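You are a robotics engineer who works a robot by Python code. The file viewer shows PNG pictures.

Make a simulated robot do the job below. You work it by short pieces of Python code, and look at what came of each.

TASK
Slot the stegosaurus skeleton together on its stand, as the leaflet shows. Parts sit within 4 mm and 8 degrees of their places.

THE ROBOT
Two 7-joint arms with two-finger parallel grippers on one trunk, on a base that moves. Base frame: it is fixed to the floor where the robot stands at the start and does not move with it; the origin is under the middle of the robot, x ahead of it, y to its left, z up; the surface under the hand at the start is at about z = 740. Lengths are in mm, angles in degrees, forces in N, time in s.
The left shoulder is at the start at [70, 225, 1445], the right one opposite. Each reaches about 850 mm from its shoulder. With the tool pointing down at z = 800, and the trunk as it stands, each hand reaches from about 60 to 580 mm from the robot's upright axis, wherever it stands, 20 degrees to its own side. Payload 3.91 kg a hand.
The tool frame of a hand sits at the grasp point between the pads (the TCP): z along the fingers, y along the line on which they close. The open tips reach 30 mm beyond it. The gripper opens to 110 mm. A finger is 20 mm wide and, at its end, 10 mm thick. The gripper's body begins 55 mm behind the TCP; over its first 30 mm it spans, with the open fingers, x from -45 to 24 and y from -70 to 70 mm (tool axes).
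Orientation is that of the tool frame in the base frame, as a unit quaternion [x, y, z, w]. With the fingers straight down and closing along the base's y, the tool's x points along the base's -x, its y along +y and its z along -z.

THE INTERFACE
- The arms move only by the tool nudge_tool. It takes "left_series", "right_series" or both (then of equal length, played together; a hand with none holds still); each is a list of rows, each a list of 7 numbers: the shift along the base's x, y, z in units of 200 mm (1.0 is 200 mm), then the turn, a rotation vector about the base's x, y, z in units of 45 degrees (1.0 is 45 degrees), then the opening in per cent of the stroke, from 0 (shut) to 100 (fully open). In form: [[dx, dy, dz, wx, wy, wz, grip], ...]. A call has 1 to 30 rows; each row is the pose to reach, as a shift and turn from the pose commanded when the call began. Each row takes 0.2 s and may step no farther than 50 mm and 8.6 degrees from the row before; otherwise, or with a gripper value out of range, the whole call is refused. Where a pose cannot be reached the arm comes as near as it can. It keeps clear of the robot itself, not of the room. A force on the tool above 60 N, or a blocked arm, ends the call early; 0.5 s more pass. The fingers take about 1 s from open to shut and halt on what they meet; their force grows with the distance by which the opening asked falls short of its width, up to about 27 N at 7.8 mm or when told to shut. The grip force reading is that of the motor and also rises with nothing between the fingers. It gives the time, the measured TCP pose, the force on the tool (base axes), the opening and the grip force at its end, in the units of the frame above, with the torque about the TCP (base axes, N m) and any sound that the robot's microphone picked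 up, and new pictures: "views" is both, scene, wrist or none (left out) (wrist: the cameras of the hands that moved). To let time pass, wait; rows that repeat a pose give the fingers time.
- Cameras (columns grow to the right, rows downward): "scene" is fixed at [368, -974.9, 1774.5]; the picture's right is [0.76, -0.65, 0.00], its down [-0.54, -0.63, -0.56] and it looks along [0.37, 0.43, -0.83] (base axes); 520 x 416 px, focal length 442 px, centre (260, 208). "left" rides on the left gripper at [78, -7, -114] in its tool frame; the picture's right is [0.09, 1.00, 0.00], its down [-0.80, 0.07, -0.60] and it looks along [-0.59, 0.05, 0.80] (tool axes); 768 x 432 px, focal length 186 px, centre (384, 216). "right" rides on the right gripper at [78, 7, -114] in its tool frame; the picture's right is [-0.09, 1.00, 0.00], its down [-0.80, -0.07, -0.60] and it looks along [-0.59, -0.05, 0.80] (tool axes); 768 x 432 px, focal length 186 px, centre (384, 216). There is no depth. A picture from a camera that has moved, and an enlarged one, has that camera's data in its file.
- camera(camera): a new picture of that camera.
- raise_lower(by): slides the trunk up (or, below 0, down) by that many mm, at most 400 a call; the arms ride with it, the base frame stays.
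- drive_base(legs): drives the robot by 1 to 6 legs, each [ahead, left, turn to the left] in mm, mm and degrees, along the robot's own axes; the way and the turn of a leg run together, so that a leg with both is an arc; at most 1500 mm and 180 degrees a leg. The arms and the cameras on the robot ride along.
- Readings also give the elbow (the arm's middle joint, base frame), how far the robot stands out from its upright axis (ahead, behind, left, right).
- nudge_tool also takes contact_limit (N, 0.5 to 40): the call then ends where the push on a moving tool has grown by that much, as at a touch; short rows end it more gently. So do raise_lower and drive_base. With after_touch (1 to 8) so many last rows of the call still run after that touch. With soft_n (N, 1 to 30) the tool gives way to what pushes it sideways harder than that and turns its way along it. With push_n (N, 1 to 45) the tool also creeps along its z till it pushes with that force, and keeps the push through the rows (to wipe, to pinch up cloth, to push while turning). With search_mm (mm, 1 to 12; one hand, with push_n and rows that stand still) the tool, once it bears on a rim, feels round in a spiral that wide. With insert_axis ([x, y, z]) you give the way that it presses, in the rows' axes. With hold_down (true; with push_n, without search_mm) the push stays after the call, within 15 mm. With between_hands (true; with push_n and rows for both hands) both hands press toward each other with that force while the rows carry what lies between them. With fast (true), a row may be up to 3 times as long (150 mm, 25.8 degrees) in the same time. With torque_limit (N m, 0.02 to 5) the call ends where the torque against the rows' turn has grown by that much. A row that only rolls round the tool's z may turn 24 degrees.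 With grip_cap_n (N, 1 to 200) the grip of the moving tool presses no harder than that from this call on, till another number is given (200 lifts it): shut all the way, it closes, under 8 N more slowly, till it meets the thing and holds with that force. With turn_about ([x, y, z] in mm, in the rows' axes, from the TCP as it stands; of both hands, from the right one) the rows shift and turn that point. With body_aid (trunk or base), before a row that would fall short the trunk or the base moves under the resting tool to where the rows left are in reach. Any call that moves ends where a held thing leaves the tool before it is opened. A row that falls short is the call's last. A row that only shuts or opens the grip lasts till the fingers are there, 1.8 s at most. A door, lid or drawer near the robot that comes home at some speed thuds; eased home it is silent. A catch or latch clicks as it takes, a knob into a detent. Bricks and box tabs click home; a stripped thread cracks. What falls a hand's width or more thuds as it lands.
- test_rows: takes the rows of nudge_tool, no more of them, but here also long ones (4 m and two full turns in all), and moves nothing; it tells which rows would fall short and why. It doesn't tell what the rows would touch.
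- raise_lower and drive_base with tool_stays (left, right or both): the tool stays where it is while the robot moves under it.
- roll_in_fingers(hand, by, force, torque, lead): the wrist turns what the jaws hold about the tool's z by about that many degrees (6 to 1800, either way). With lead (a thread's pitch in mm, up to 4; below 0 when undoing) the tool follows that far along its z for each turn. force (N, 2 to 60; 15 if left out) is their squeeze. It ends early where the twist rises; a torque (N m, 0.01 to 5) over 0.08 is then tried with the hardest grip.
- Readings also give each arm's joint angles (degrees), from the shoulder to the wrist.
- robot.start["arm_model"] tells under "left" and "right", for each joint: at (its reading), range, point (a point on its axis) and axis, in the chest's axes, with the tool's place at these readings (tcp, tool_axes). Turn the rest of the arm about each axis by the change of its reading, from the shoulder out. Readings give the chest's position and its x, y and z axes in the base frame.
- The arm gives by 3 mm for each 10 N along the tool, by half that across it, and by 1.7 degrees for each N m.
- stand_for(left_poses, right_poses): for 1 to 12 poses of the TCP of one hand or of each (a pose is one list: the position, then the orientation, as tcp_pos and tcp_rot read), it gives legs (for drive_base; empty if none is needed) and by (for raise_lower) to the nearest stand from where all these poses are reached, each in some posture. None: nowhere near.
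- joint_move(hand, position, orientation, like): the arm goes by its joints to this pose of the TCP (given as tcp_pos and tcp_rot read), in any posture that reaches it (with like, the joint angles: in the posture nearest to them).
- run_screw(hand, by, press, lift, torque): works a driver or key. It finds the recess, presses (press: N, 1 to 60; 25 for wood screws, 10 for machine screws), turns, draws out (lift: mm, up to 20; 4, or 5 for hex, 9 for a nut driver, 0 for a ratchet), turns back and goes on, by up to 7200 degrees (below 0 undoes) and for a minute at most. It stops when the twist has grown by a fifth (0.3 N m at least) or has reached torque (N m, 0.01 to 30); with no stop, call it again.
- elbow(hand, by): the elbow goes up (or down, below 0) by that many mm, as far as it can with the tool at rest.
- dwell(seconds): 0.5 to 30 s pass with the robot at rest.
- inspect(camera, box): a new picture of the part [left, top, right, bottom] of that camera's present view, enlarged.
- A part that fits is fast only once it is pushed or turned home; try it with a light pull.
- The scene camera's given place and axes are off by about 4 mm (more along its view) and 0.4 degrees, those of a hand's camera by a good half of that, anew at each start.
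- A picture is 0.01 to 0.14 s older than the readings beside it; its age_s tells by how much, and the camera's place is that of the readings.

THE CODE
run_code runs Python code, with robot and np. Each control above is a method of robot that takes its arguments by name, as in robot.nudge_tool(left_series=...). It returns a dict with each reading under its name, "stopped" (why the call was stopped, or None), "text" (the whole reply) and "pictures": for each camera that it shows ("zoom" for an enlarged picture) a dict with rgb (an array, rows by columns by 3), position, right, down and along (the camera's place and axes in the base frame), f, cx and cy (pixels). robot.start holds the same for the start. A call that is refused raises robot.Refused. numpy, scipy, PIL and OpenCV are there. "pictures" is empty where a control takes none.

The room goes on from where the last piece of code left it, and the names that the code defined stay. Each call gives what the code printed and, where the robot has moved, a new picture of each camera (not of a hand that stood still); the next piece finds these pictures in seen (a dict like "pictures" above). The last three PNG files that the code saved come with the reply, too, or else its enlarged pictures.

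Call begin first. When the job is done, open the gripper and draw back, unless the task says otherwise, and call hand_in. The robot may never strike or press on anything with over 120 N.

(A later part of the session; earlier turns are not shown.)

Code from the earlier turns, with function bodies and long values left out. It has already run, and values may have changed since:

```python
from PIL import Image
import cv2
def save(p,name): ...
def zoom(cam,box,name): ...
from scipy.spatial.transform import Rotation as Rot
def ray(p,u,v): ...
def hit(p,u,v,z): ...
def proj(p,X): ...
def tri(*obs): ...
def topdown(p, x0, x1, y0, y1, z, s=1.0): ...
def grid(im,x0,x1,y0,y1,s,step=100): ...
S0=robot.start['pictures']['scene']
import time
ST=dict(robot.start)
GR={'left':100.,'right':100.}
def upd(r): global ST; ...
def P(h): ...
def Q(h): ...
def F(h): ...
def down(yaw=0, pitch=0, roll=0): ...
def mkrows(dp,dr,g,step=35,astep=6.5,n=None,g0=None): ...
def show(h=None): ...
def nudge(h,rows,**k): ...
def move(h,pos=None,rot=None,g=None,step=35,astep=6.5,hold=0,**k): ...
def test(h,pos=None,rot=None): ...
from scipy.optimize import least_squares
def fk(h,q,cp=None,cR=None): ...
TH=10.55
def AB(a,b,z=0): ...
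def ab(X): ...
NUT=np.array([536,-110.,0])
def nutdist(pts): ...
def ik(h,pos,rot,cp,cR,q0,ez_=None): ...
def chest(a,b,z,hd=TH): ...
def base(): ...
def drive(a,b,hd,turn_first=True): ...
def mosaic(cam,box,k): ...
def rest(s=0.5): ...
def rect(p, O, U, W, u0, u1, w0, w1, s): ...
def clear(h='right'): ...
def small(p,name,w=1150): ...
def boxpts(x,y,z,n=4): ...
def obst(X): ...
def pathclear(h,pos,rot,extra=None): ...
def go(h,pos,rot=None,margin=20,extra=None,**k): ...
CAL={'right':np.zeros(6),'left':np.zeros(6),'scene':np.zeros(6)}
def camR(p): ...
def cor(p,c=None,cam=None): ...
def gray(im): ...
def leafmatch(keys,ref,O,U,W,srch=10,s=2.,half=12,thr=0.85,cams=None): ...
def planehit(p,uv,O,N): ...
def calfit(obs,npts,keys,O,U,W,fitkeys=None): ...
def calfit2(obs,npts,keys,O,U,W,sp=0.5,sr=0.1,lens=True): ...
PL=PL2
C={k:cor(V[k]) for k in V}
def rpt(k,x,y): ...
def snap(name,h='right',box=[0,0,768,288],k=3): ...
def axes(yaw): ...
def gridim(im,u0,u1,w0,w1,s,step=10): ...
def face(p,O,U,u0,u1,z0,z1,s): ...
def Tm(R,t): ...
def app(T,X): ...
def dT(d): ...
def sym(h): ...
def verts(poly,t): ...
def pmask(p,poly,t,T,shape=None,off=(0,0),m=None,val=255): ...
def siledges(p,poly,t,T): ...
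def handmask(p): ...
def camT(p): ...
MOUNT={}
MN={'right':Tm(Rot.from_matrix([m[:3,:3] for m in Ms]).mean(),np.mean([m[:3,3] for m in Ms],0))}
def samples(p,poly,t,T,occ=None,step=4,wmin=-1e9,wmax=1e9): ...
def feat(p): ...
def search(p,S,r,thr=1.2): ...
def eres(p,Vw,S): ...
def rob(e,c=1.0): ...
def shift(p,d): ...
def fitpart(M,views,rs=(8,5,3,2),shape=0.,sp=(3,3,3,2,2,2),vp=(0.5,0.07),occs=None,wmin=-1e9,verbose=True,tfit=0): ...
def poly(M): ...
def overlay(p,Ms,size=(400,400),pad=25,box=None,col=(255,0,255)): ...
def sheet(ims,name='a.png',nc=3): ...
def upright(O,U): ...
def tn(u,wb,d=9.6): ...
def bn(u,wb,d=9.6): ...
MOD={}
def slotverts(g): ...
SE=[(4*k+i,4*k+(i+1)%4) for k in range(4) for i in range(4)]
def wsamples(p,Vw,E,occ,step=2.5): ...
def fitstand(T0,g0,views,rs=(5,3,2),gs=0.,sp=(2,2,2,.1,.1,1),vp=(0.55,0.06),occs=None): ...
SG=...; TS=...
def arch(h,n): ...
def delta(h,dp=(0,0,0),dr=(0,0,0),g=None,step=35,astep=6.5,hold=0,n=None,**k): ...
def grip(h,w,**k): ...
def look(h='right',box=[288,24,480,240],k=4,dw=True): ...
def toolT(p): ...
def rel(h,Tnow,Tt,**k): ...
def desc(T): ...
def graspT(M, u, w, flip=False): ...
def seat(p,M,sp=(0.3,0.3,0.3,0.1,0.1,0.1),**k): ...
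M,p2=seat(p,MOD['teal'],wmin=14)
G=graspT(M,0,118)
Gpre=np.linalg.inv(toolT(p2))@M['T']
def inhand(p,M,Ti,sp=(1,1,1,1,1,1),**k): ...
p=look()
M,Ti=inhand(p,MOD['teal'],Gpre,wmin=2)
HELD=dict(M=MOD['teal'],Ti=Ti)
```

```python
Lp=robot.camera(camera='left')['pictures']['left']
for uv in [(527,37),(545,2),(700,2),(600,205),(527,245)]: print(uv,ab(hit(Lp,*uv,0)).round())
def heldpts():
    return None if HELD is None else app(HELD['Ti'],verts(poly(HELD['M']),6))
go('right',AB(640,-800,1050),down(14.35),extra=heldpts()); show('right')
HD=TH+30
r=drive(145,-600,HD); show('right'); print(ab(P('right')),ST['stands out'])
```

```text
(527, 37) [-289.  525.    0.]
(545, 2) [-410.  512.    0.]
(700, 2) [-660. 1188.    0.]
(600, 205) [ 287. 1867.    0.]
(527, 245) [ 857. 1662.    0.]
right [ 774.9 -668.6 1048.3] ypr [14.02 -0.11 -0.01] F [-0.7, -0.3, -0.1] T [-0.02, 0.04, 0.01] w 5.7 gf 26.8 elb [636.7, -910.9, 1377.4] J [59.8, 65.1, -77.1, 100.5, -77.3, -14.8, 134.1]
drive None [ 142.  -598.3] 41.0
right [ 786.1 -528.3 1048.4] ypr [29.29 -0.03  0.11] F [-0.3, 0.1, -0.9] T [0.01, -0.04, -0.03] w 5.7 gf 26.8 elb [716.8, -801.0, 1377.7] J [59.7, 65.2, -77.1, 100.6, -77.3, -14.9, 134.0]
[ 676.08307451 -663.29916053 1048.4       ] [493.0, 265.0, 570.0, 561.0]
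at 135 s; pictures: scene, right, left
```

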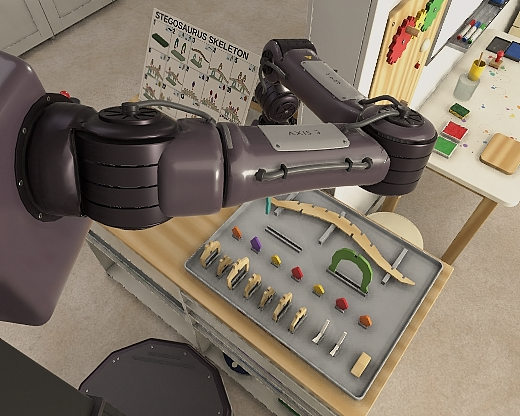

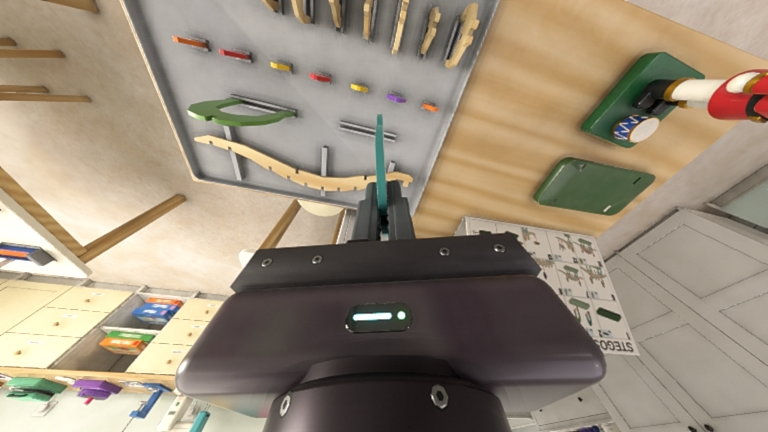

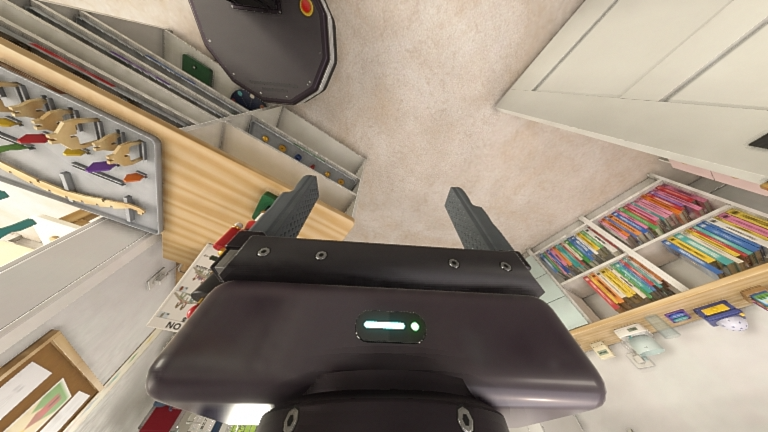

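```python
def driveb(b,a=145):
    x,y,h=base(); d=AB(a,b)-[x,y,0]
    c=pathclear('right',P('right')+d,Q('right'),heldpts()); pts=fk('right',ST['right_joint angles'])[0]
    n=min(nutdist(pts+d*s) for s in np.linspace(0,1,30)); print('drive clear',c.round(),round(n))
    if c[:3].min()<25 or n<95: raise Exception('too close')
    r=drive(a,b,HD)
    if r and r['stopped']: raise Exception(r['stopped'])
driveb(-100)
def slotT(y,z): return TS@Tm(np.diag([-1,-1,1.]),[0,y,z])   # part x toward the robot, like the tool's x
def goT(h,T,**k): return go(h,T[:3,3],Rot.from_matrix(T[:3,:3]),extra=heldpts(),**k)
goT('right',slotT(76,170)@np.linalg.inv(Ti)); show('right'); print(clear())
goT('right',slotT(76,25)@np.linalg.inv(Ti)); show('right'); print(clear())
def slook(X,k=6):
    u,v=proj(cor(S0,cam='scene'),X); w,h=260/k,208/k
    return cor(mosaic('scene',[u-w,v-h,u+w,v+h],k))
p=look(box=[256,0,512,288],k=3); s=slook(slotT(76,70)[:3,3],5)
Mh=dict(MOD['teal'],T=toolT(p)@Ti)
sheet([overlay(p,[Mh],(600,600),box=[0,0,768,768]),overlay(s,[Mh],(600,600),pad=60)],nc=2)
```

```text
drive clear [ 54. 187. 152. 192.] 162
drive None [ 140.  -100.8] 41.1
right [ 680.5   73.4 1052.5] ypr [14.48 -0.31 -0.27] F [0.9, -0.4, -0.4] T [0.01, 0.01, -0.04] w 5.7 gf 27.2 elb [651.7, -207.5, 1383.1] J [74.0, 45.3, -90.8, 88.5, -77.4, -11.3, 158.6]
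214
right [681.9  71.  906.7] ypr [14.14 -0.43 -0.28] F [-0.2, -0.6, 1.3] T [0.04, -0.01, -0.01] w 5.7 gf 26.6 elb [625.1, -170.8, 1320.8] J [61.5, 35.8, -97.9, 68.2, -58.0, -12.8, 147.5]
179
at 142 s; pictures: scene, right, left, a.png
```

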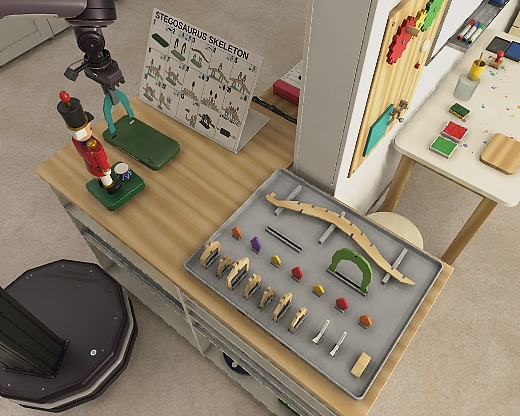

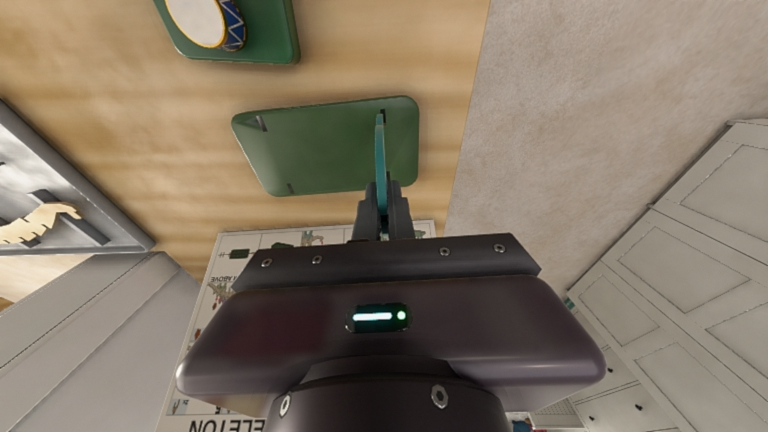

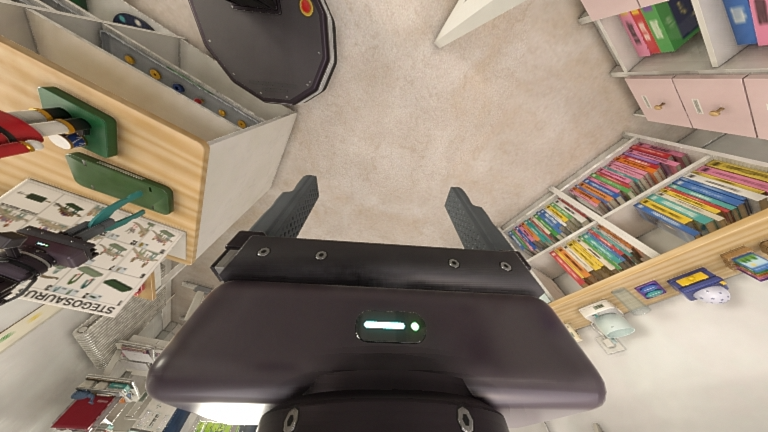

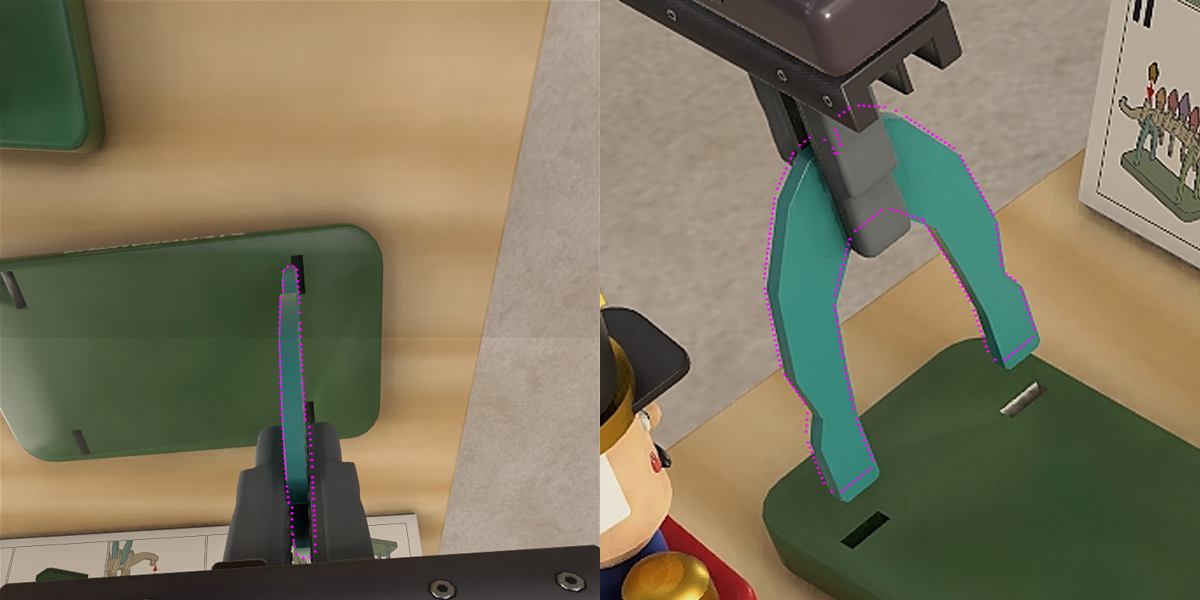

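```python
def faces(poly_,t,T):
    n=len(poly_); X=app(T,verts(poly_,t))
    return [X[:n],X[n:]]+[X[[i,(i+1)%n,(i+1)%n+n,i+n]] for i in range(n)]
def boxfaces(bx,T):
    (x0,x1),(y0,y1),(z0,z1)=bx
    return faces(np.array([(x0,z0),(x1,z0),(x1,z1),(x0,z1)],float),y1-y0,T@dT([0,(y0+y1)/2,0,0,0,0]))
def handfaces(T,w,own):
    w=w/2; bs=[((-10.7,10.7),(w-.3,w+11.5),(10,30.7)),((-11,11),(w-.3,w+18),(-56,12)),((-10.7,10.7),(-w-11.5,-w+.3),(10,30.7)),((-11,11),(-w-18,-w+.3),(-56,12)),((-25,25),(-72,72),(-85,-53))]
    if not own: bs+=[((-46,26),(-72,72),(-130,-53)),((-48,48),(-48,48),(-300,-110)),((20,105),(-40,45),(-145,-90))]
    return sum([boxfaces(b,T) for b in bs],[])
def cylfaces(c,r,z0,z1):
    a=np.linspace(0,2*np.pi,8,endpoint=False); return faces(np.c_[r*np.cos(a),r*np.sin(a)],z1-z0,Tm(Rot.from_euler('x',90,degrees=True),[c[0],c[1],(z0+z1)/2]))
NUTF=cylfaces(NUT,62,740,965)+cylfaces(NUT+[8,0,0],45,965,1080)+cylfaces(NUT,18,1080,1115)
def zrender(p,groups):
    H,W=p['rgb'].shape[:2]; Z=np.full((H,W),1e9,'float32'); ID=np.full((H,W),-1,'int16'); o=np.array(p['position']); al,ri,dn=[np.array(p[k]) for k in('along','right','down')]
    for k,fs in groups:
        for X in fs:
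            if ((X-o)@al).min()<5: continue
            uv=proj(p,X)-.5; lo=np.maximum(np.floor(uv.min(0)),0).astype(int); hi=np.minimum(np.ceil(uv.max(0))+1,[W,H]).astype(int)
            if (hi<=lo).any(): continue
            m=np.zeros((hi[1]-lo[1],hi[0]-lo[0]),'uint8'); cv2.fillPoly(m,[((uv-lo)*16).round().astype('int32')],1,8,4)
            n=np.cross(X-X[0],np.roll(X,-1,0)-X[0]).sum(0)
            if np.linalg.norm(n)<1e-6: continue
            den=n@al+(n@ri)*(np.arange(lo[0],hi[0])+.5-p['cx'])[None,:]/p['f']+(n@dn)*(np.arange(lo[1],hi[1])+.5-p['cy'])[:,None]/p['f']
            dz=(X-o)@al
            with np.errstate(divide='ignore',invalid='ignore'): z=np.clip(np.nan_to_num((n@(X[0]-o))/den,nan=dz.min()),dz.min(),dz.max())
            sl=np.s_[lo[1]:hi[1],lo[0]:hi[0]]; u=(m>0)&(z<Z[sl]); Z[sl][u]=z[u]; ID[sl][u]=k
    return Z,ID
def vis(p,S,Vw,k,Z,ID,wire=False):
    if not len(S): return S
    i,j=S[:,0].astype(int),S[:,1].astype(int); X=Vw[i]+S[:,2:3]*(Vw[j]-Vw[i]); d=(X-p['position'])@p['along']; ok=np.ones(len(S),bool)
    for o in(-3,-1.5,1.5,3):
        q=(S[:,3:5]+o*S[:,5:7]).astype(int); z=Z[q[:,1],q[:,0]]; id_=ID[q[:,1],q[:,0]]
        if wire: ok&=z>d-0.5
        elif o<0: ok&=(id_==k)|((z>d)&(o<-2))
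        else: ok&=(z>d-0.3)
    return S[ok]
BUILT={}   # name -> model standing on the stand
def joint(ph,others,held=None,rs=(8,5,3,2),tp=(2.5,0.1),ip=(.5,.25,.7,.15,.4,.15),wp=None,use=None,quiet=False,extra=None):
    """ph: picture of the working hand; others: scene pictures. Fits tool pose, in-hand pose, and small shifts of built parts."""
    h=ph['cam']; T0=toolT(ph); views=[ph]+others; W_=dict(BUILT); W_.update(extra or {}); names=list(W_); wp=wp or {}
    for p in views: feat(p)
    free=[n for n in names if n in wp]
    pr=np.r_[[tp[0]]*3,[tp[1]]*3,ip,np.tile([.3,.3,.3,.005,.005,.01],len(others)),np.array([wp[n] for n in free]).ravel()]; x=np.zeros(len(pr)); o2=12+6*len(others)
    def un(x):
        Tt=T0@dT(x[:6]); q=dict(ph); Tc=Tt@MOUNT[h]; q['position']=Tc[:3,3]; q['right'],q['down'],q['along']=Tc[:3,:3].T
        vs=[q]+[shift(p,x[12+6*i:18+6*i]) for i,p in enumerate(others)]; ob={n:W_[n] for n in names}
        for i,n in enumerate(free):
            c=dT([*W_[n].get('piv',(0,0,0)),0,0,0]); ob[n]=dict(W_[n],T=W_[n]['T']@c@dT(x[o2+6*i:o2+6+6*i])@np.linalg.inv(c))
        Ti=None
        if held:
            Ti=dT(x[6:12])@held['Ti']; ob['held']=dict(held['M'],T=Tt@Ti)
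        return Tt,Ti,vs,ob
    SV=app(TS,slotverts(SG))
    for r in rs:
        Tt,Ti,vs,ob=un(x); Ss=[]
        for vi,p in enumerate(vs):
            Z,ID=zrender(p,[(k,faces(poly(M),M['t'],M['T'])) for k,M in enumerate(ob.values())]+[(100,handfaces(Tt,ph['w'],vi==0)),(101,NUTF)])
            for k,(n,M) in enumerate(ob.items()):
                if use is not None and n not in use and n!='held': continue
                S=samples(p,poly(M),M['t'],M['T'],wmin=M.get('wmin',-1e9) if n!='held' else -1e9); S=vis(p,S,app(M['T'],verts(poly(M),M['t'])),k,Z,ID)
                if len(S): S=search(p,S,r)
                if len(S): Ss.append((vi,n,S))
            if use is None or 'stand' in use:
                S=vis(p,wsamples(p,SV,SE,np.zeros(Z.shape,'uint8')),SV,-5,Z,ID,True)
                if len(S): S=search(p,S,r,0.8)
                if len(S): Ss.append((vi,'stand',S))
        def parts(y):
            Tt,Ti,vs,ob=un(y*pr); VV={n:app(M['T'],verts(poly(M),M['t'])) for n,M in ob.items()}; VV['stand']=SV
            return [eres(vs[vi],VV[n],S) for vi,n,S in Ss]
        s=least_squares(lambda y:np.r_[rob(np.concatenate(parts(y)),max(0.5,r/4))/0.7,y],x/pr,max_nfev=10); x=s.x*pr
    Tt,Ti,vs,ob=un(x)
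    if not quiet:
        print(' '.join('%d:%s %d/%.2f'%(vi,n,len(S),np.median(abs(e))) for (vi,n,S),e in zip(Ss,parts(s.x))))
        print(' dtool',x[:6].round(2),'dinhand',x[6:12].round(2),'dscene',x[12:o2].reshape(-1,6)[:,:2].round(2).tolist(),{n:x[o2+6*i:o2+6+6*i].round(2).tolist() for i,n in enumerate(free)})
    return dict(Tt=Tt,Ti=Ti,vs=vs,ob=ob)
t0=time.time()
J=joint(p,[s],HELD,rs=(14,8,5,3,2)); print(time.time()-t0)
print(desc(np.linalg.inv(slotT(76,0))@J['ob']['held']['T']))
def jshow(J,names=['held'],pads=(30,30),size=(600,600),boxes=(None,None)):
    sheet([overlay(v,[J['ob'][n] for n in names],size,pad=pd,box=b) for v,pd,b in zip(J['vs'],pads,boxes)],nc=2)
jshow(J,pads=(60,60))
```

```text
0:held 113/0.13 0:stand 105/0.09 1:held 111/0.08 1:stand 35/0.23
 dtool [ 0.53 -1.84  0.05  0.05 -0.03  0.03] dinhand [ 0.44 -0.06  0.22 -0.02 -0.42 -0.21] dscene [[0.03, -0.13]] {}
1.724374771118164
[-1.37  3.1  25.96  0.11  0.52  0.01]
at 142 s; pictures: a.png
```

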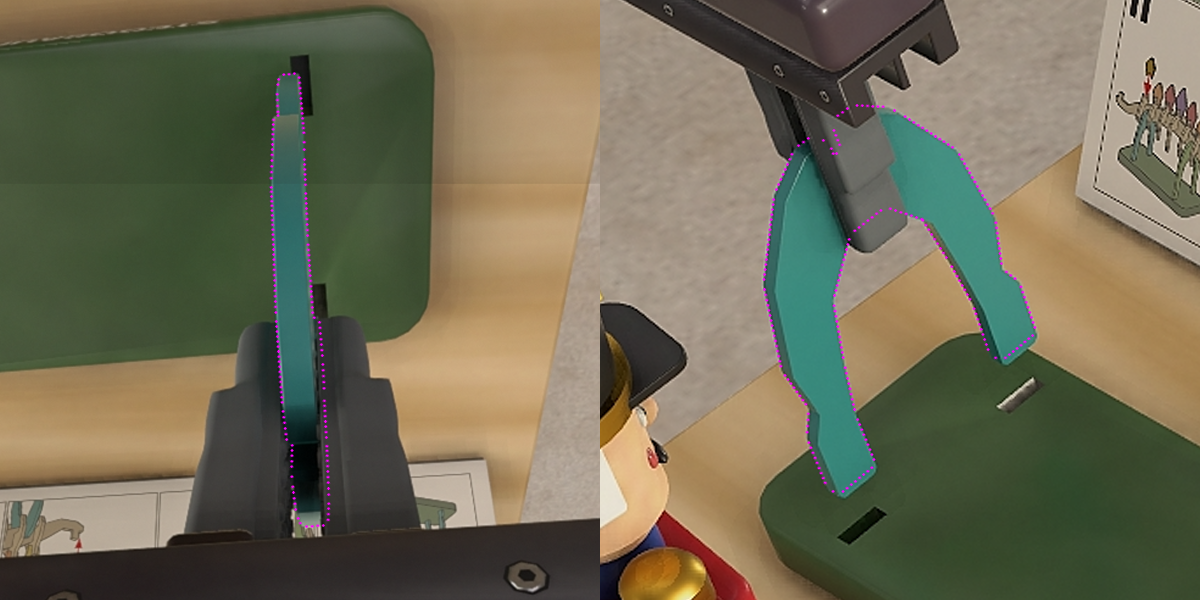

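```python
def footfix(M):
    h=np.array(M['h']); i=np.where(abs(h[:,1])<0.5)[0]; o,n=h[i[0],0],h[i[1],0]
    return dict(M,h=np.vstack([h[:i[0]],[(o,0),(o-1.2,-1.3),(n+1.2,-1.3),(n,0)],h[i[1]+1:]]))
MOD['teal']=footfix(MOD['teal']); MOD['green']=footfix(MOD['green']); HELD=dict(M=MOD['teal'],Ti=J['Ti'])
def err(J,Tg): return desc(np.linalg.inv(Tg)@J['ob']['held']['T'])
def servo(J,Tg,h='right',**k): return rel(h,J['Tt'],Tg@np.linalg.inv(J['Ti']),**k)
def see(X,k=6,h='right',box=[256,0,512,288],kk=3,**kw):
    p=look(h,box=box,k=kk); s=slook(X,k); J=joint(p,[s],HELD,**kw); J['raw']=(p,s)
    if HELD: HELD['Ti']=J['Ti']
    return J
servo(J,slotT(76,6))
J=see(slotT(76,55)[:3,3],ip=(.3,.15,.3,.1,.2,.1)); print(err(J,slotT(76,0)))
servo(J,slotT(76,3.3))
J=see(slotT(76,55)[:3,3],ip=(.3,.15,.3,.1,.2,.1)); print(err(J,slotT(76,0))); show('right')
u,v=proj(J['vs'][0],slotT(76,0)[:3,3]+[-35,-9,0]); u2,v2=proj(J['vs'][1],slotT(76,0)[:3,3])
jshow(J,boxes=([u-70,v-70,u+70,v+70],[u2-110,v2-110,u2+110,v2+110]))
```

```text
0:held 110/0.12 0:stand 33/0.08 1:held 132/0.10 1:stand 22/0.19
 dtool [-0.04 -1.05 -0.43  0.05 -0.04  0.03] dinhand [ 0.15  0.03 -0.05  0.03 -0.1  -0.04] dscene [[0.02, -0.26]] {}
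[ 0.05 -0.27  5.67 -0.12  0.11  0.02]
0:held 110/0.13 0:stand 33/0.08 1:held 131/0.11 1:stand 3/0.65
 dtool [-0.6  -0.58 -0.45  0.04 -0.03  0.03] dinhand [ 0.12  0.01 -0.07  0.02 -0.04 -0.  ] dscene [[0.1, -0.14]] {}
[-0.49  0.    3.03 -0.07  0.11  0.05]
right [681.5  71.  884.4] ypr [14.14 -0.13  0.1 ] F [0.4, 0.7, 0.2] T [-0.01, 0.01, -0.04] w 5.7 gf 27.3 elb [621.0, -161.8, 1307.9] J [59.3, 32.8, -98.2, 62.5, -55.7, -11.4, 145.1]
at 144 s; pictures: scene, right, a.png
```

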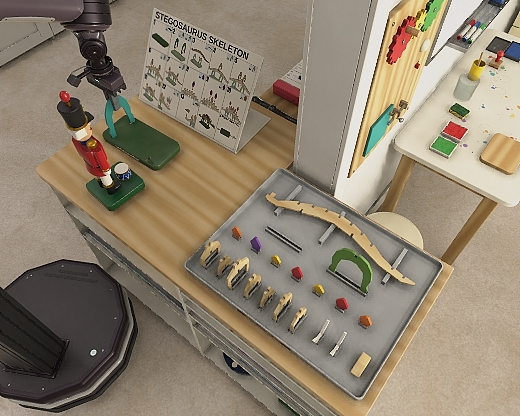

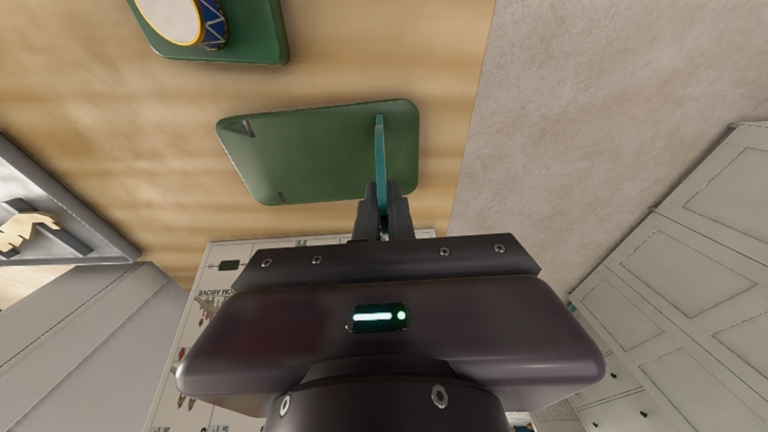

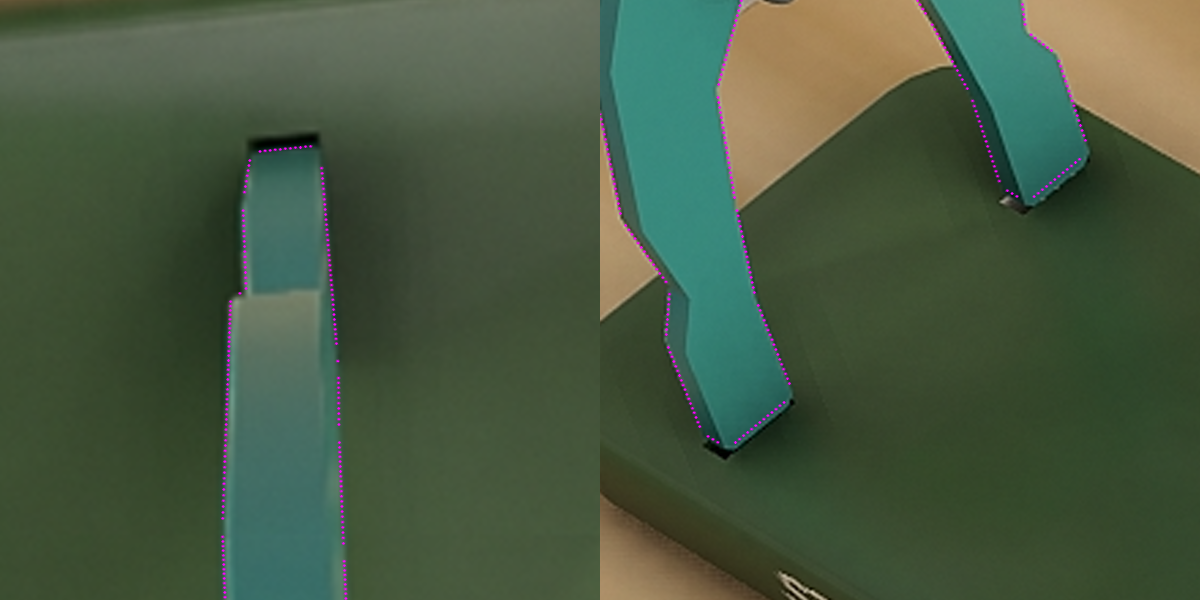

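```python
servo(J,slotT(76,2.8)); 
def lower(d,lim,h='right',sp=1.0,**k):
    n=int(min(30,max(2,np.ceil(d/sp)))); z0=P(h)[2]
    r=delta(h,(0,0,-d),n=n,contact_limit=lim,**k); print('lowered',round(z0-P(h)[2],1),'F',F(h),'T',ST[h+'_ft_torque'],[l for l in r['text'].split('\n') if 'sound' in l.lower() or 'click' in l.lower()]); return r
r=lower(9,5,sp=0.8); print(r['text'])
J=see(slotT(76,55)[:3,3],ip=(.3,.15,.3,.1,.2,.1)); print(err(J,slotT(76,0))); show('right')
jshow(J,boxes=([u-70,v-70,u+70,v+70],[u2-110,v2-110,u2+110,v2+110]))
```

```text
STOPPED: stopped in row 5 (right hand): the force on the tool changed by as much as was asked; the commanded pose now lies on the row's line, as far along as the tool got
lowered 0.4 F [0.5 0.1 0.5] T [0.01, -0.01, -0.01] []
t: 146.3
left_tcp_pos: [-28.8, 429.9, 1176.1]
left_tcp_rot: [-0.349, 0.937, 0.0, -0.002]
left_ft_force: [-0.7, -0.5, 0.3]
left_ft_torque: [-0.01, 0.03, 0.0]
left_grip_width: 110.3
left_grip_force: 0.1
left_joint angles: [26.5, 137.6, -66.3, 130.6, -42.4, 14.9, 99.6]
left_elbow: [-148.9, 247.4, 1636.6]
right_tcp_pos: [681.0, 72.4, 884.8]
right_tcp_rot: [-0.123, 0.992, -0.003, -0.001]
right_ft_force: [0.5, 0.1, 0.5]
right_ft_torque: [0.01, -0.01, -0.01]
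right_grip_width: 5.7
right_grip_force: 27.3
right_joint angles: [59.4, 32.5, -98.1, 62.3, -56.2, -11.5, 145.2]
right_elbow: [621.4, -158.4, 1307.1]
right joints allow a turn about the tool's z of: [190.0, -340.0]
trunk travel left (down, up): [-941.0, -1.0]
robot x, y, heading: [156.1, -73.2, 41.1]
stands out: [556.0, 265.0, 572.0, 438.0]
chest position: [157.5, -71.8, 1445.5]
chest axes: [[0.7538, 0.6571, -0.0029], [-0.6571, 0.7538, -0.0009], [0.0016, 0.0026, 1.0]]
stopped in row 5 (right hand): the force on the tool changed by as much as was asked; the commanded pose now lies on the row's line, as far along as the tool got
0:held 110/0.14 0:stand 32/0.06 1:held 133/0.09 1:stand 4/0.54
 dtool [-0.42 -1.6   0.48  0.03 -0.02  0.01] dinhand [ 0.01 -0.01 -0.05  0.03 -0.08 -0.04] dscene [[0.19, -0.21]] {}
[0.21 0.22 4.37 0.25 0.09 0.15]
right [680.3  73.5 886.2] ypr [14.14  0.14 -0.21] F [-0.5, 0.5, -0.7] T [0.0, 0.0, 0.0] w 5.7 gf 27.1 elb [621.6, -159.4, 1310.4] J [59.4, 32.7, -98.0, 62.7, -56.2, -11.7, 145.3]
at 147 s; pictures: scene, a.png
```

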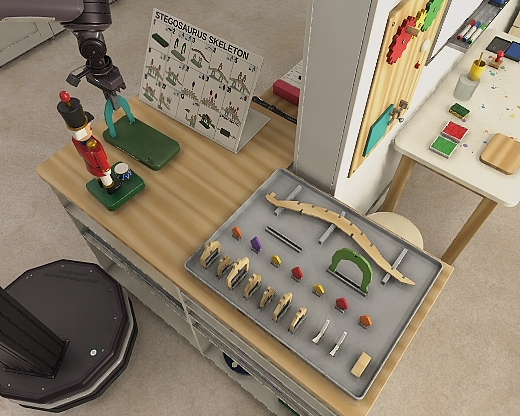

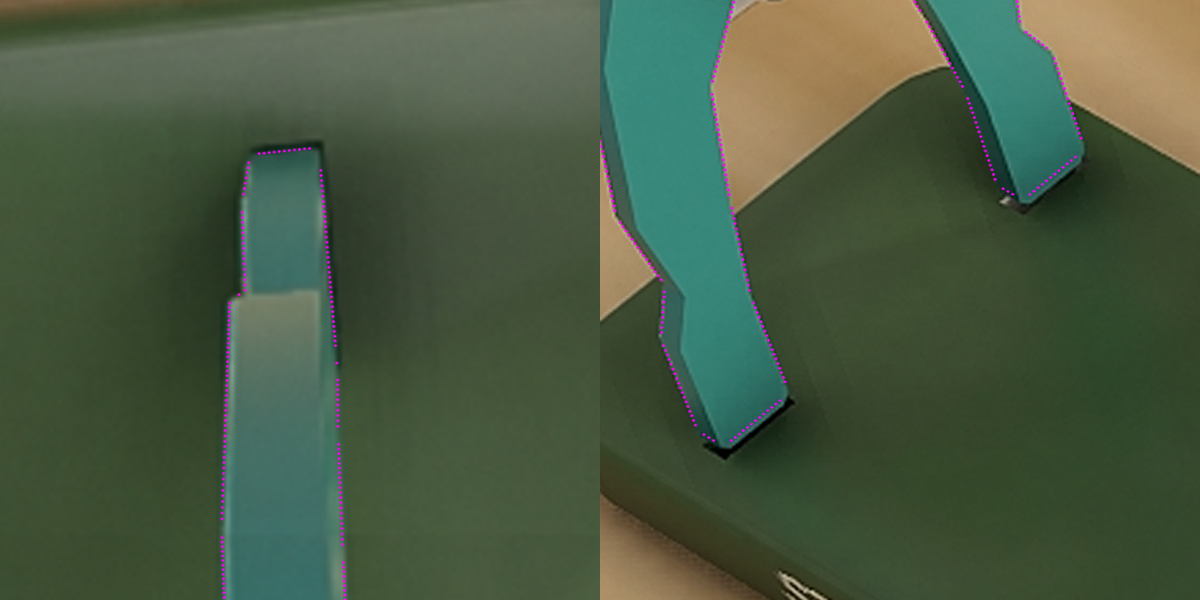

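```python
servo(J,slotT(76,2.5))
J=see(slotT(76,55)[:3,3],ip=(.2,.1,.2,.05,.1,.05)); print(err(J,slotT(76,0)))
def brief(r): return [l for l in r['text'].split('\n') if not any(l.startswith(k) for k in('left_','right_','trunk','robot x','stands','chest','right joints','left joints'))]
def feel(h='right',push=10,mm=3,n=5):
    z0=P(h).copy(); r=nudge(h,[[0,0,0,0,0,0,GR[h]]]*n,push_n=push,search_mm=mm); print(brief(r),'moved',(P(h)-z0).round(1),'F',F(h),ST[h+'_ft_torque']); return r
r=feel(push=10,mm=3)
J=see(slotT(76,55)[:3,3],ip=(.5,.3,.5,.3,.5,.2)); print(err(J,slotT(76,0))); show('right')
jshow(J,boxes=([u-70,v-70,u+70,v+70],[u2-110,v2-110,u2+110,v2+110]))
```

```text
0:held 110/0.14 0:stand 32/0.05 1:held 131/0.10
 dtool [-1.09 -1.3  -0.3   0.01  0.01 -0.03] dinhand [ 0.03  0.01 -0.   -0.01  0.04 -0.01] dscene [[0.08, -0.21]] {}
[ 0.4  -0.06  3.2  -0.03 -0.17  0.08]
['t: 166.0', 'the right tool went since the first touch: [-0.1, -1.1, -0.1]'] moved [ -0.7  -2.6 -15.3] F [3.1 0.9 8.8] [-0.02, -0.07, 0.34]
0:held 105/0.26 0:stand 33/0.07 1:held 106/0.08
 dtool [-0.87 -0.87  0.33  0.02 -0.01 -0.04] dinhand [ 0.2  -0.05 -0.3   0.11 -0.13 -0.65] dscene [[0.0, -0.01]] {}
[  0.67   0.18 -12.68  -0.31   0.24  -0.12]
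right [679.6  70.6 868.8] ypr [13.1   0.09  0.24] F [3.6, 0.7, 8.2] T [-0.05, -0.05, 0.31] w 5.7 gf 27.2 elb [612.4, -156.4, 1296.0] J [55.9, 31.3, -94.7, 58.6, -54.9, -12.5, 142.3]
at 166 s; pictures: scene, right, a.png
```

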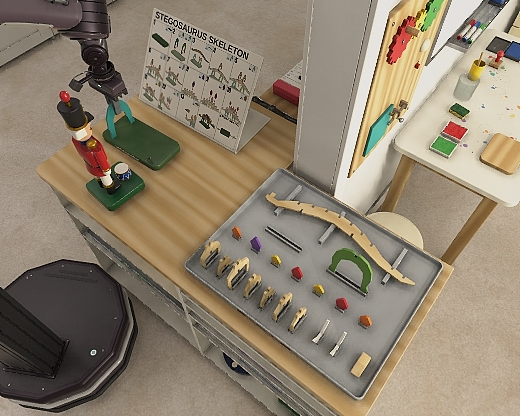

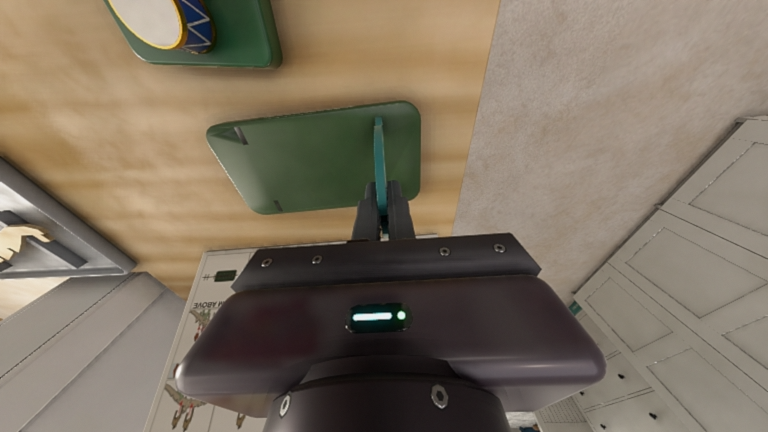

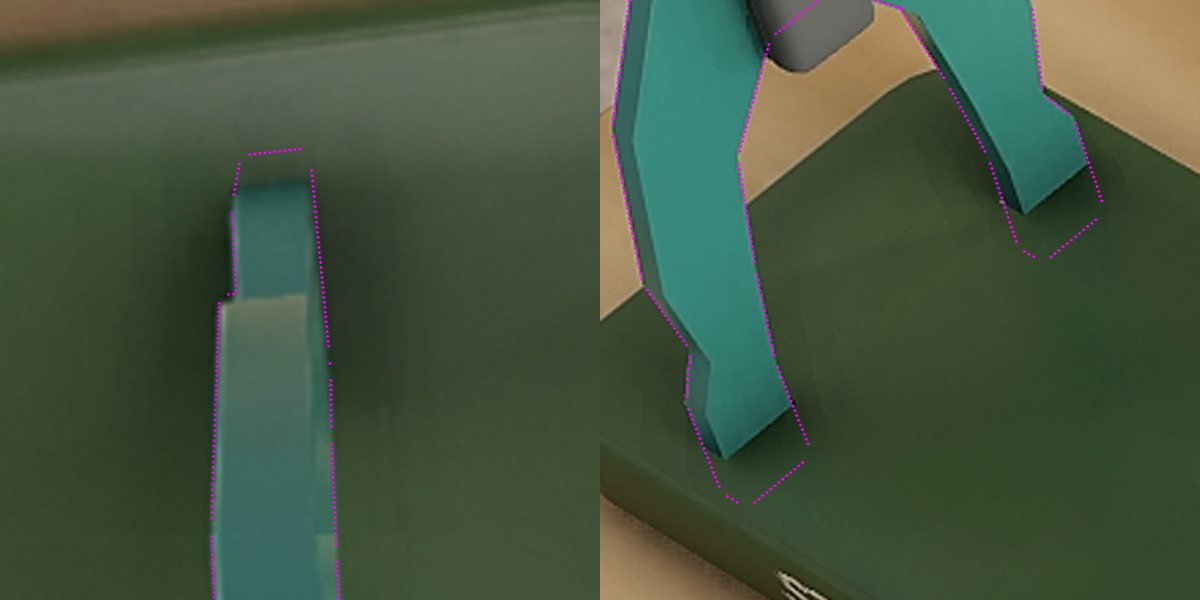

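```python
def mf(h='right',s=1.0):
    r=rest(s); return F(h),np.array(ST[h+'_ft_torque'])
r=delta('right',(0.7,0.3,0),(0,0,1.2),n=3); r=rest(1); print(brief(r),F('right'),ST['right_ft_torque'])
def push(N,h='right',n=10):
    z0=P(h).copy(); r=nudge(h,[[0,0,0,0,0,0,GR[h]]]*n,push_n=N); print(brief(r),'moved',(P(h)-z0).round(1),'F',F(h),ST[h+'_ft_torque']); return r
HELD['Ti']=dT([0,0,0,0,0,0.65])@HELD['Ti']
r=push(22)
J=see(slotT(76,55)[:3,3],ip=(.5,.3,1,.3,.5,.4)); print(err(J,slotT(76,0))); show('right')
jshow(J,boxes=([u-70,v-70,u+70,v+70],[u2-110,v2-110,u2+110,v2+110]))
```

```text
['t: 168.2'] [ 1.3 -0.4  8.6] [-0.03, 0.04, -0.13]
['t: 170.4'] moved [-0.1  0.4 -0.1] F [ 0.5 -1.3 20.3] [-0.14, 0.08, -0.1]
0:held 104/0.13 0:stand 33/0.05 1:held 106/0.09
 dtool [-1.13 -0.56  0.28  0.02 -0.02 -0.02] dinhand [ 0.02  0.07 -0.1   0.02  0.02  0.33] dscene [[0.04, -0.12]] {}
[  0.57  -0.05 -12.84  -0.16   0.06   0.44]
right [679.7  71.  868.6] ypr [14.7   0.1   0.13] F [-0.6, -0.3, 19.6] T [-0.13, 0.08, -0.06] w 5.7 gf 27.1 elb [612.5, -156.2, 1293.4] J [56.0, 30.7, -94.9, 57.4, -55.0, -12.0, 140.4]
at 171 s; pictures: scene, a.png
```

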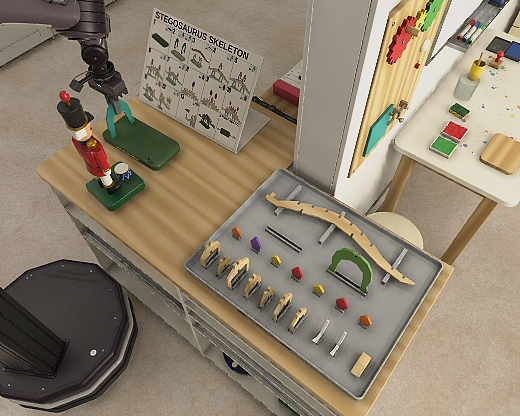

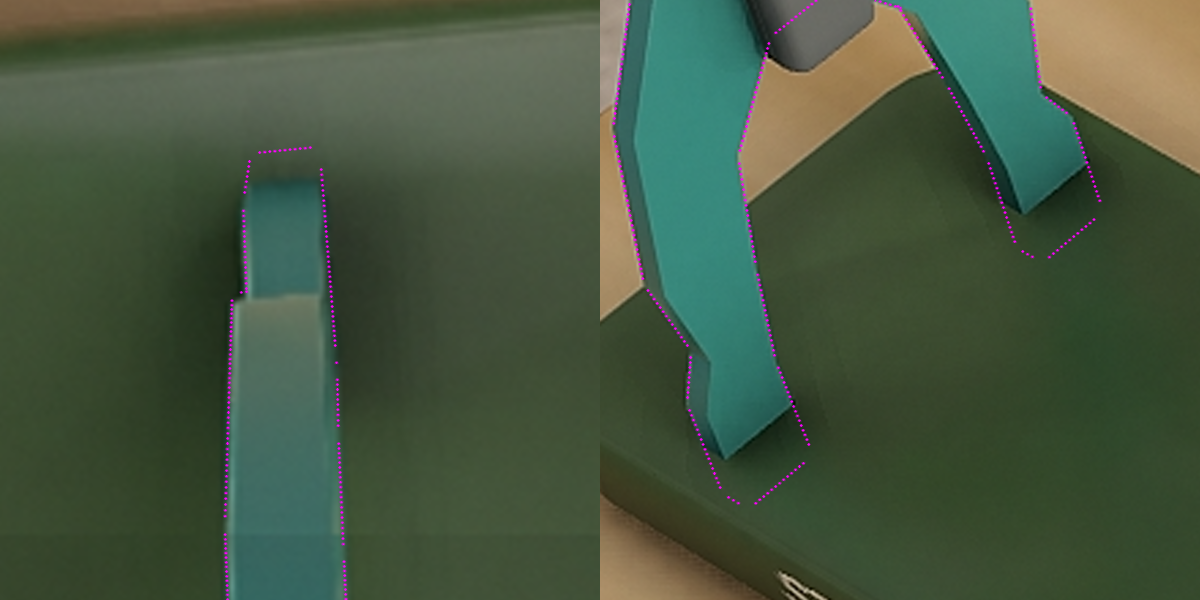

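```python
for dz in (3,2.5,1,1,1):
    r=delta('right',(0,0,dz),n=2,hold=4); print(dz,P('right'),F('right'),ST['right_ft_torque'],brief(r))
    if F('right')[2]<-2.5: break
J=see(slotT(76,55)[:3,3],ip=(.5,.3,1,.3,.5,.4)); print(err(J,slotT(76,0)))
jshow(J,boxes=([u-70,v-70,u+70,v+70],[u2-110,v2-110,u2+110,v2+110]),size=(400,400))
```

```text
3 [679.8  70.8 868.7] [-0.3 -0.9 13.1] [-0.07, 0.04, -0.09] ['t: 172.2']
2.5 [679.8  70.7 868.7] [1.3 0.5 9. ] [-0.01, 0.04, -0.03] ['t: 173.5']
1 [679.7  70.6 868.7] [1.5 1.1 6.2] [-0.04, 0.03, -0.07] ['t: 174.8']
1 [679.7  70.5 868.7] [1.5 0.6 4.3] [0.01, -0.01, -0.1] ['t: 176.1']
1 [679.5  70.1 868.9] [1.3 0.9 2.2] [0.14, -0.06, -0.08] ['t: 177.4']
0:held 105/0.17 0:stand 33/0.06 1:held 103/0.07
 dtool [-0.45 -0.7   0.41  0.02 -0.02 -0.02] dinhand [ 0.08 -0.01 -0.28 -0.16 -0.02  0.05] dscene [[0.06, -0.13]] {}
[  0.63   0.2  -12.34  -0.59   0.3    0.47]
at 178 s; pictures: scene, a.png
```

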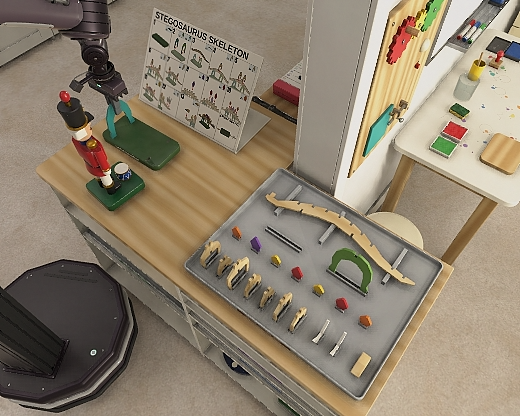

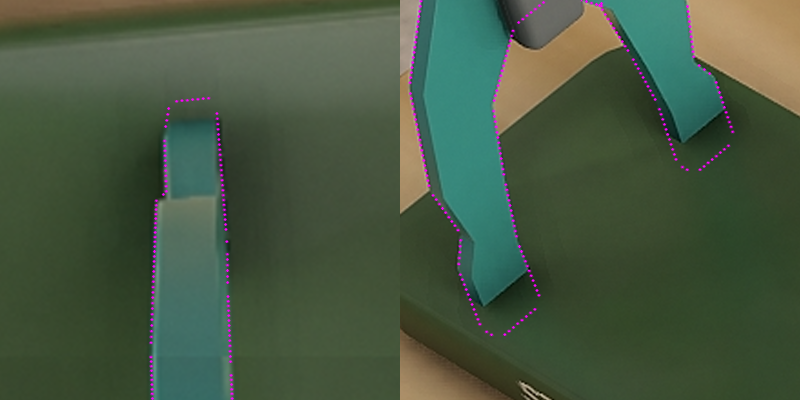

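```python
for dz in (1,1,1):
    r=delta('right',(0,0,dz),n=2,hold=5); print(dz,P('right'),F('right'),ST['right_ft_torque'],brief(r))
    if F('right')[2]<-2.5: break
J=see(slotT(76,55)[:3,3],ip=(.5,.3,1,.3,.5,.4)); print(err(J,slotT(76,0)))
jshow(J,boxes=([u-70,v-70,u+70,v+70],[u2-110,v2-110,u2+110,v2+110]),size=(400,400))
```

```text
1 [680.   70.3 868.8] [ 1.2  1.7 -1.1] [0.24, -0.16, -0.11] ['t: 179.4']
1 [679.6  70.2 868.3] [ 1.8  2.4 -2. ] [0.28, -0.23, -0.09] ['t: 180.9']
1 [680.4  71.1 870.1] [ 1.8  1.2 -0.7] [0.22, -0.21, -0.1] ['t: 182.4']
0:held 105/0.17 0:stand 33/0.05 1:held 103/0.08
 dtool [-0.58 -1.57  0.98  0.01 -0.01  0.01] dinhand [ 0.01 -0.   -0.36 -0.1  -0.02  0.04] dscene [[0.01, -0.1]] {}
[  0.82   0.4  -10.74  -0.63   0.47   0.51]
at 183 s; pictures: scene, a.png
```

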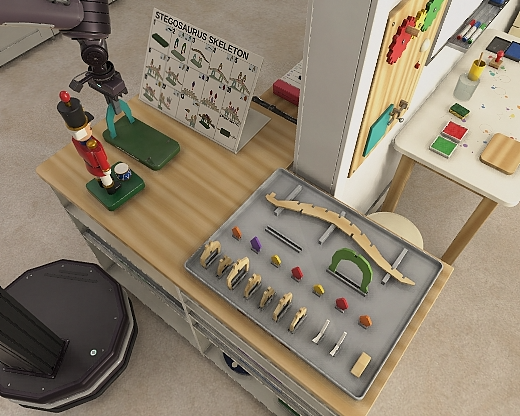

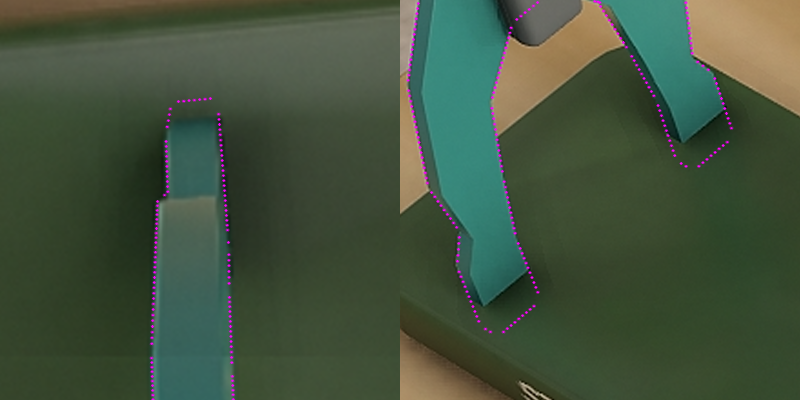

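```python
delta('right',(0.6,1.2,0),(0,0,-0.3),n=2)
r=push(15)
O,U,W=PL
ims=[rect(C['c6'],O+U*250+W*240,-U,-W,0,170,0,165,3.6),rect(C['c9'],O+U*250+W*95,-U,-W,0,170,0,165,3.6)]
Image.fromarray(np.hstack(ims)).save('a.png')
```

```text
['t: 185.8'] moved [ 0.5 -0.8 -2.4] F [-0.9 -0.2 13.6] [-0.09, 0.02, -0.08]
at 186 s; pictures: scene, a.png
```

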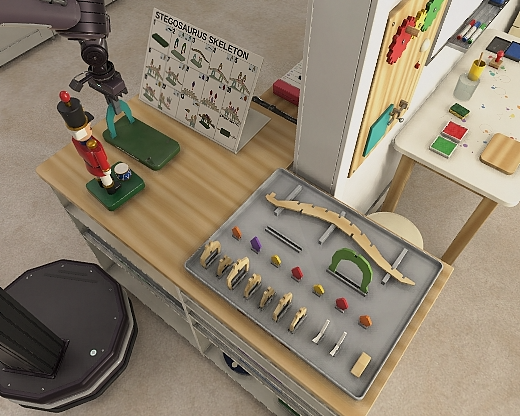

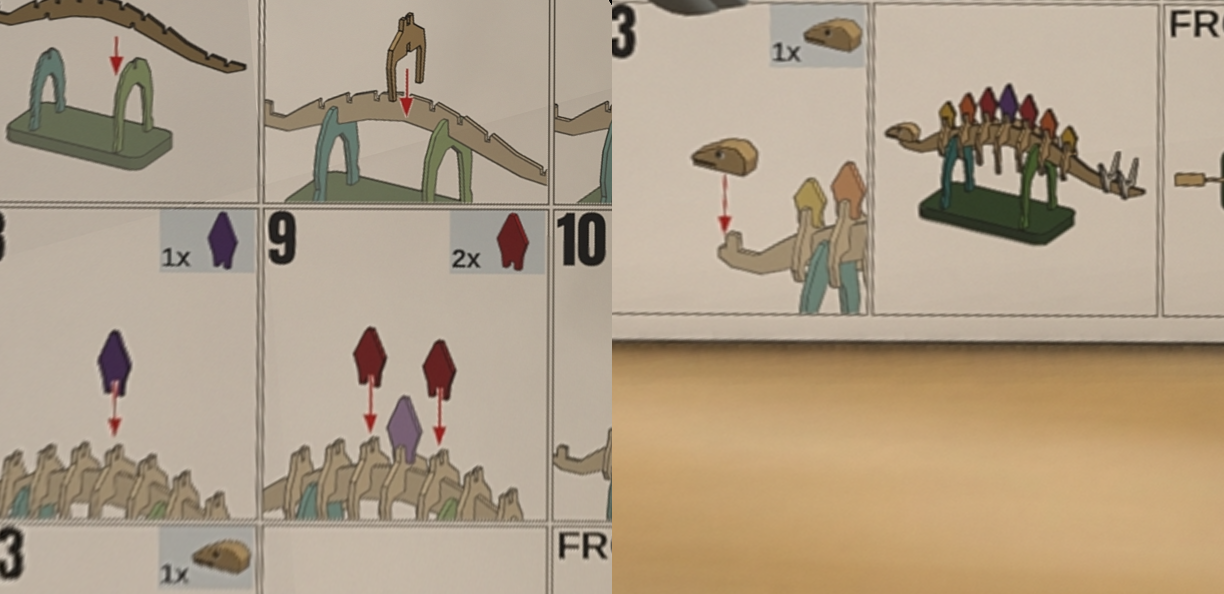

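```python
J=see(slotT(76,55)[:3,3],ip=(.5,.3,1,.3,.5,.4)); print(err(J,slotT(76,0)))
def release(h='right',w=16,up=60,unload=True):
    global HELD
    if unload:
        f=F(h)[2]
        if f>4: delta(h,(0,0,(f-3)*0.33),n=2)
    delta(h,g=w/1.1,hold=2); print('open',ST[h+'_grip_width'],F(h))
    r=delta(h,(0,0,up),contact_limit=4); HELD=None; return r
BUILT['teal']=dict(J['ob']['held'],wmin=15,piv=(0,0,8))
release()
J=see(slotT(76,55)[:3,3],wp={'teal':(.2,.2,.7,1.5,.4,.4)}); BUILT['teal']=J['ob']['teal']; print(desc(np.linalg.inv(slotT(76,0))@BUILT['teal']['T']))
jshow(J,['teal'],size=(500,500))
```

```text
0:held 105/0.13 0:stand 33/0.07 1:held 107/0.08
 dtool [-0.17 -1.66 -0.07  0.01 -0.01  0.  ] dinhand [-0.03  0.03 -0.08  0.24  0.06 -0.14] dscene [[0.01, -0.08]] {}
[  0.84   0.38 -12.45  -0.01   0.03   0.55]
open 15.7 [ 0.6 -0.1  0.1]
0:teal 97/0.22 0:stand 73/0.18 1:teal 129/0.10
 dtool [-0.71 -1.04  1.26  0.02 -0.06 -0.01] dinhand [-0.  0.  0. -0. -0. -0.] dscene [[-0.08, -0.13]] {'teal': [-0.02, -0.0, -0.02, 0.0, -0.05, -0.19]}
[  0.83   0.38 -12.47  -0.01  -0.02   0.36]
at 192 s; pictures: scene, right, a.png
```

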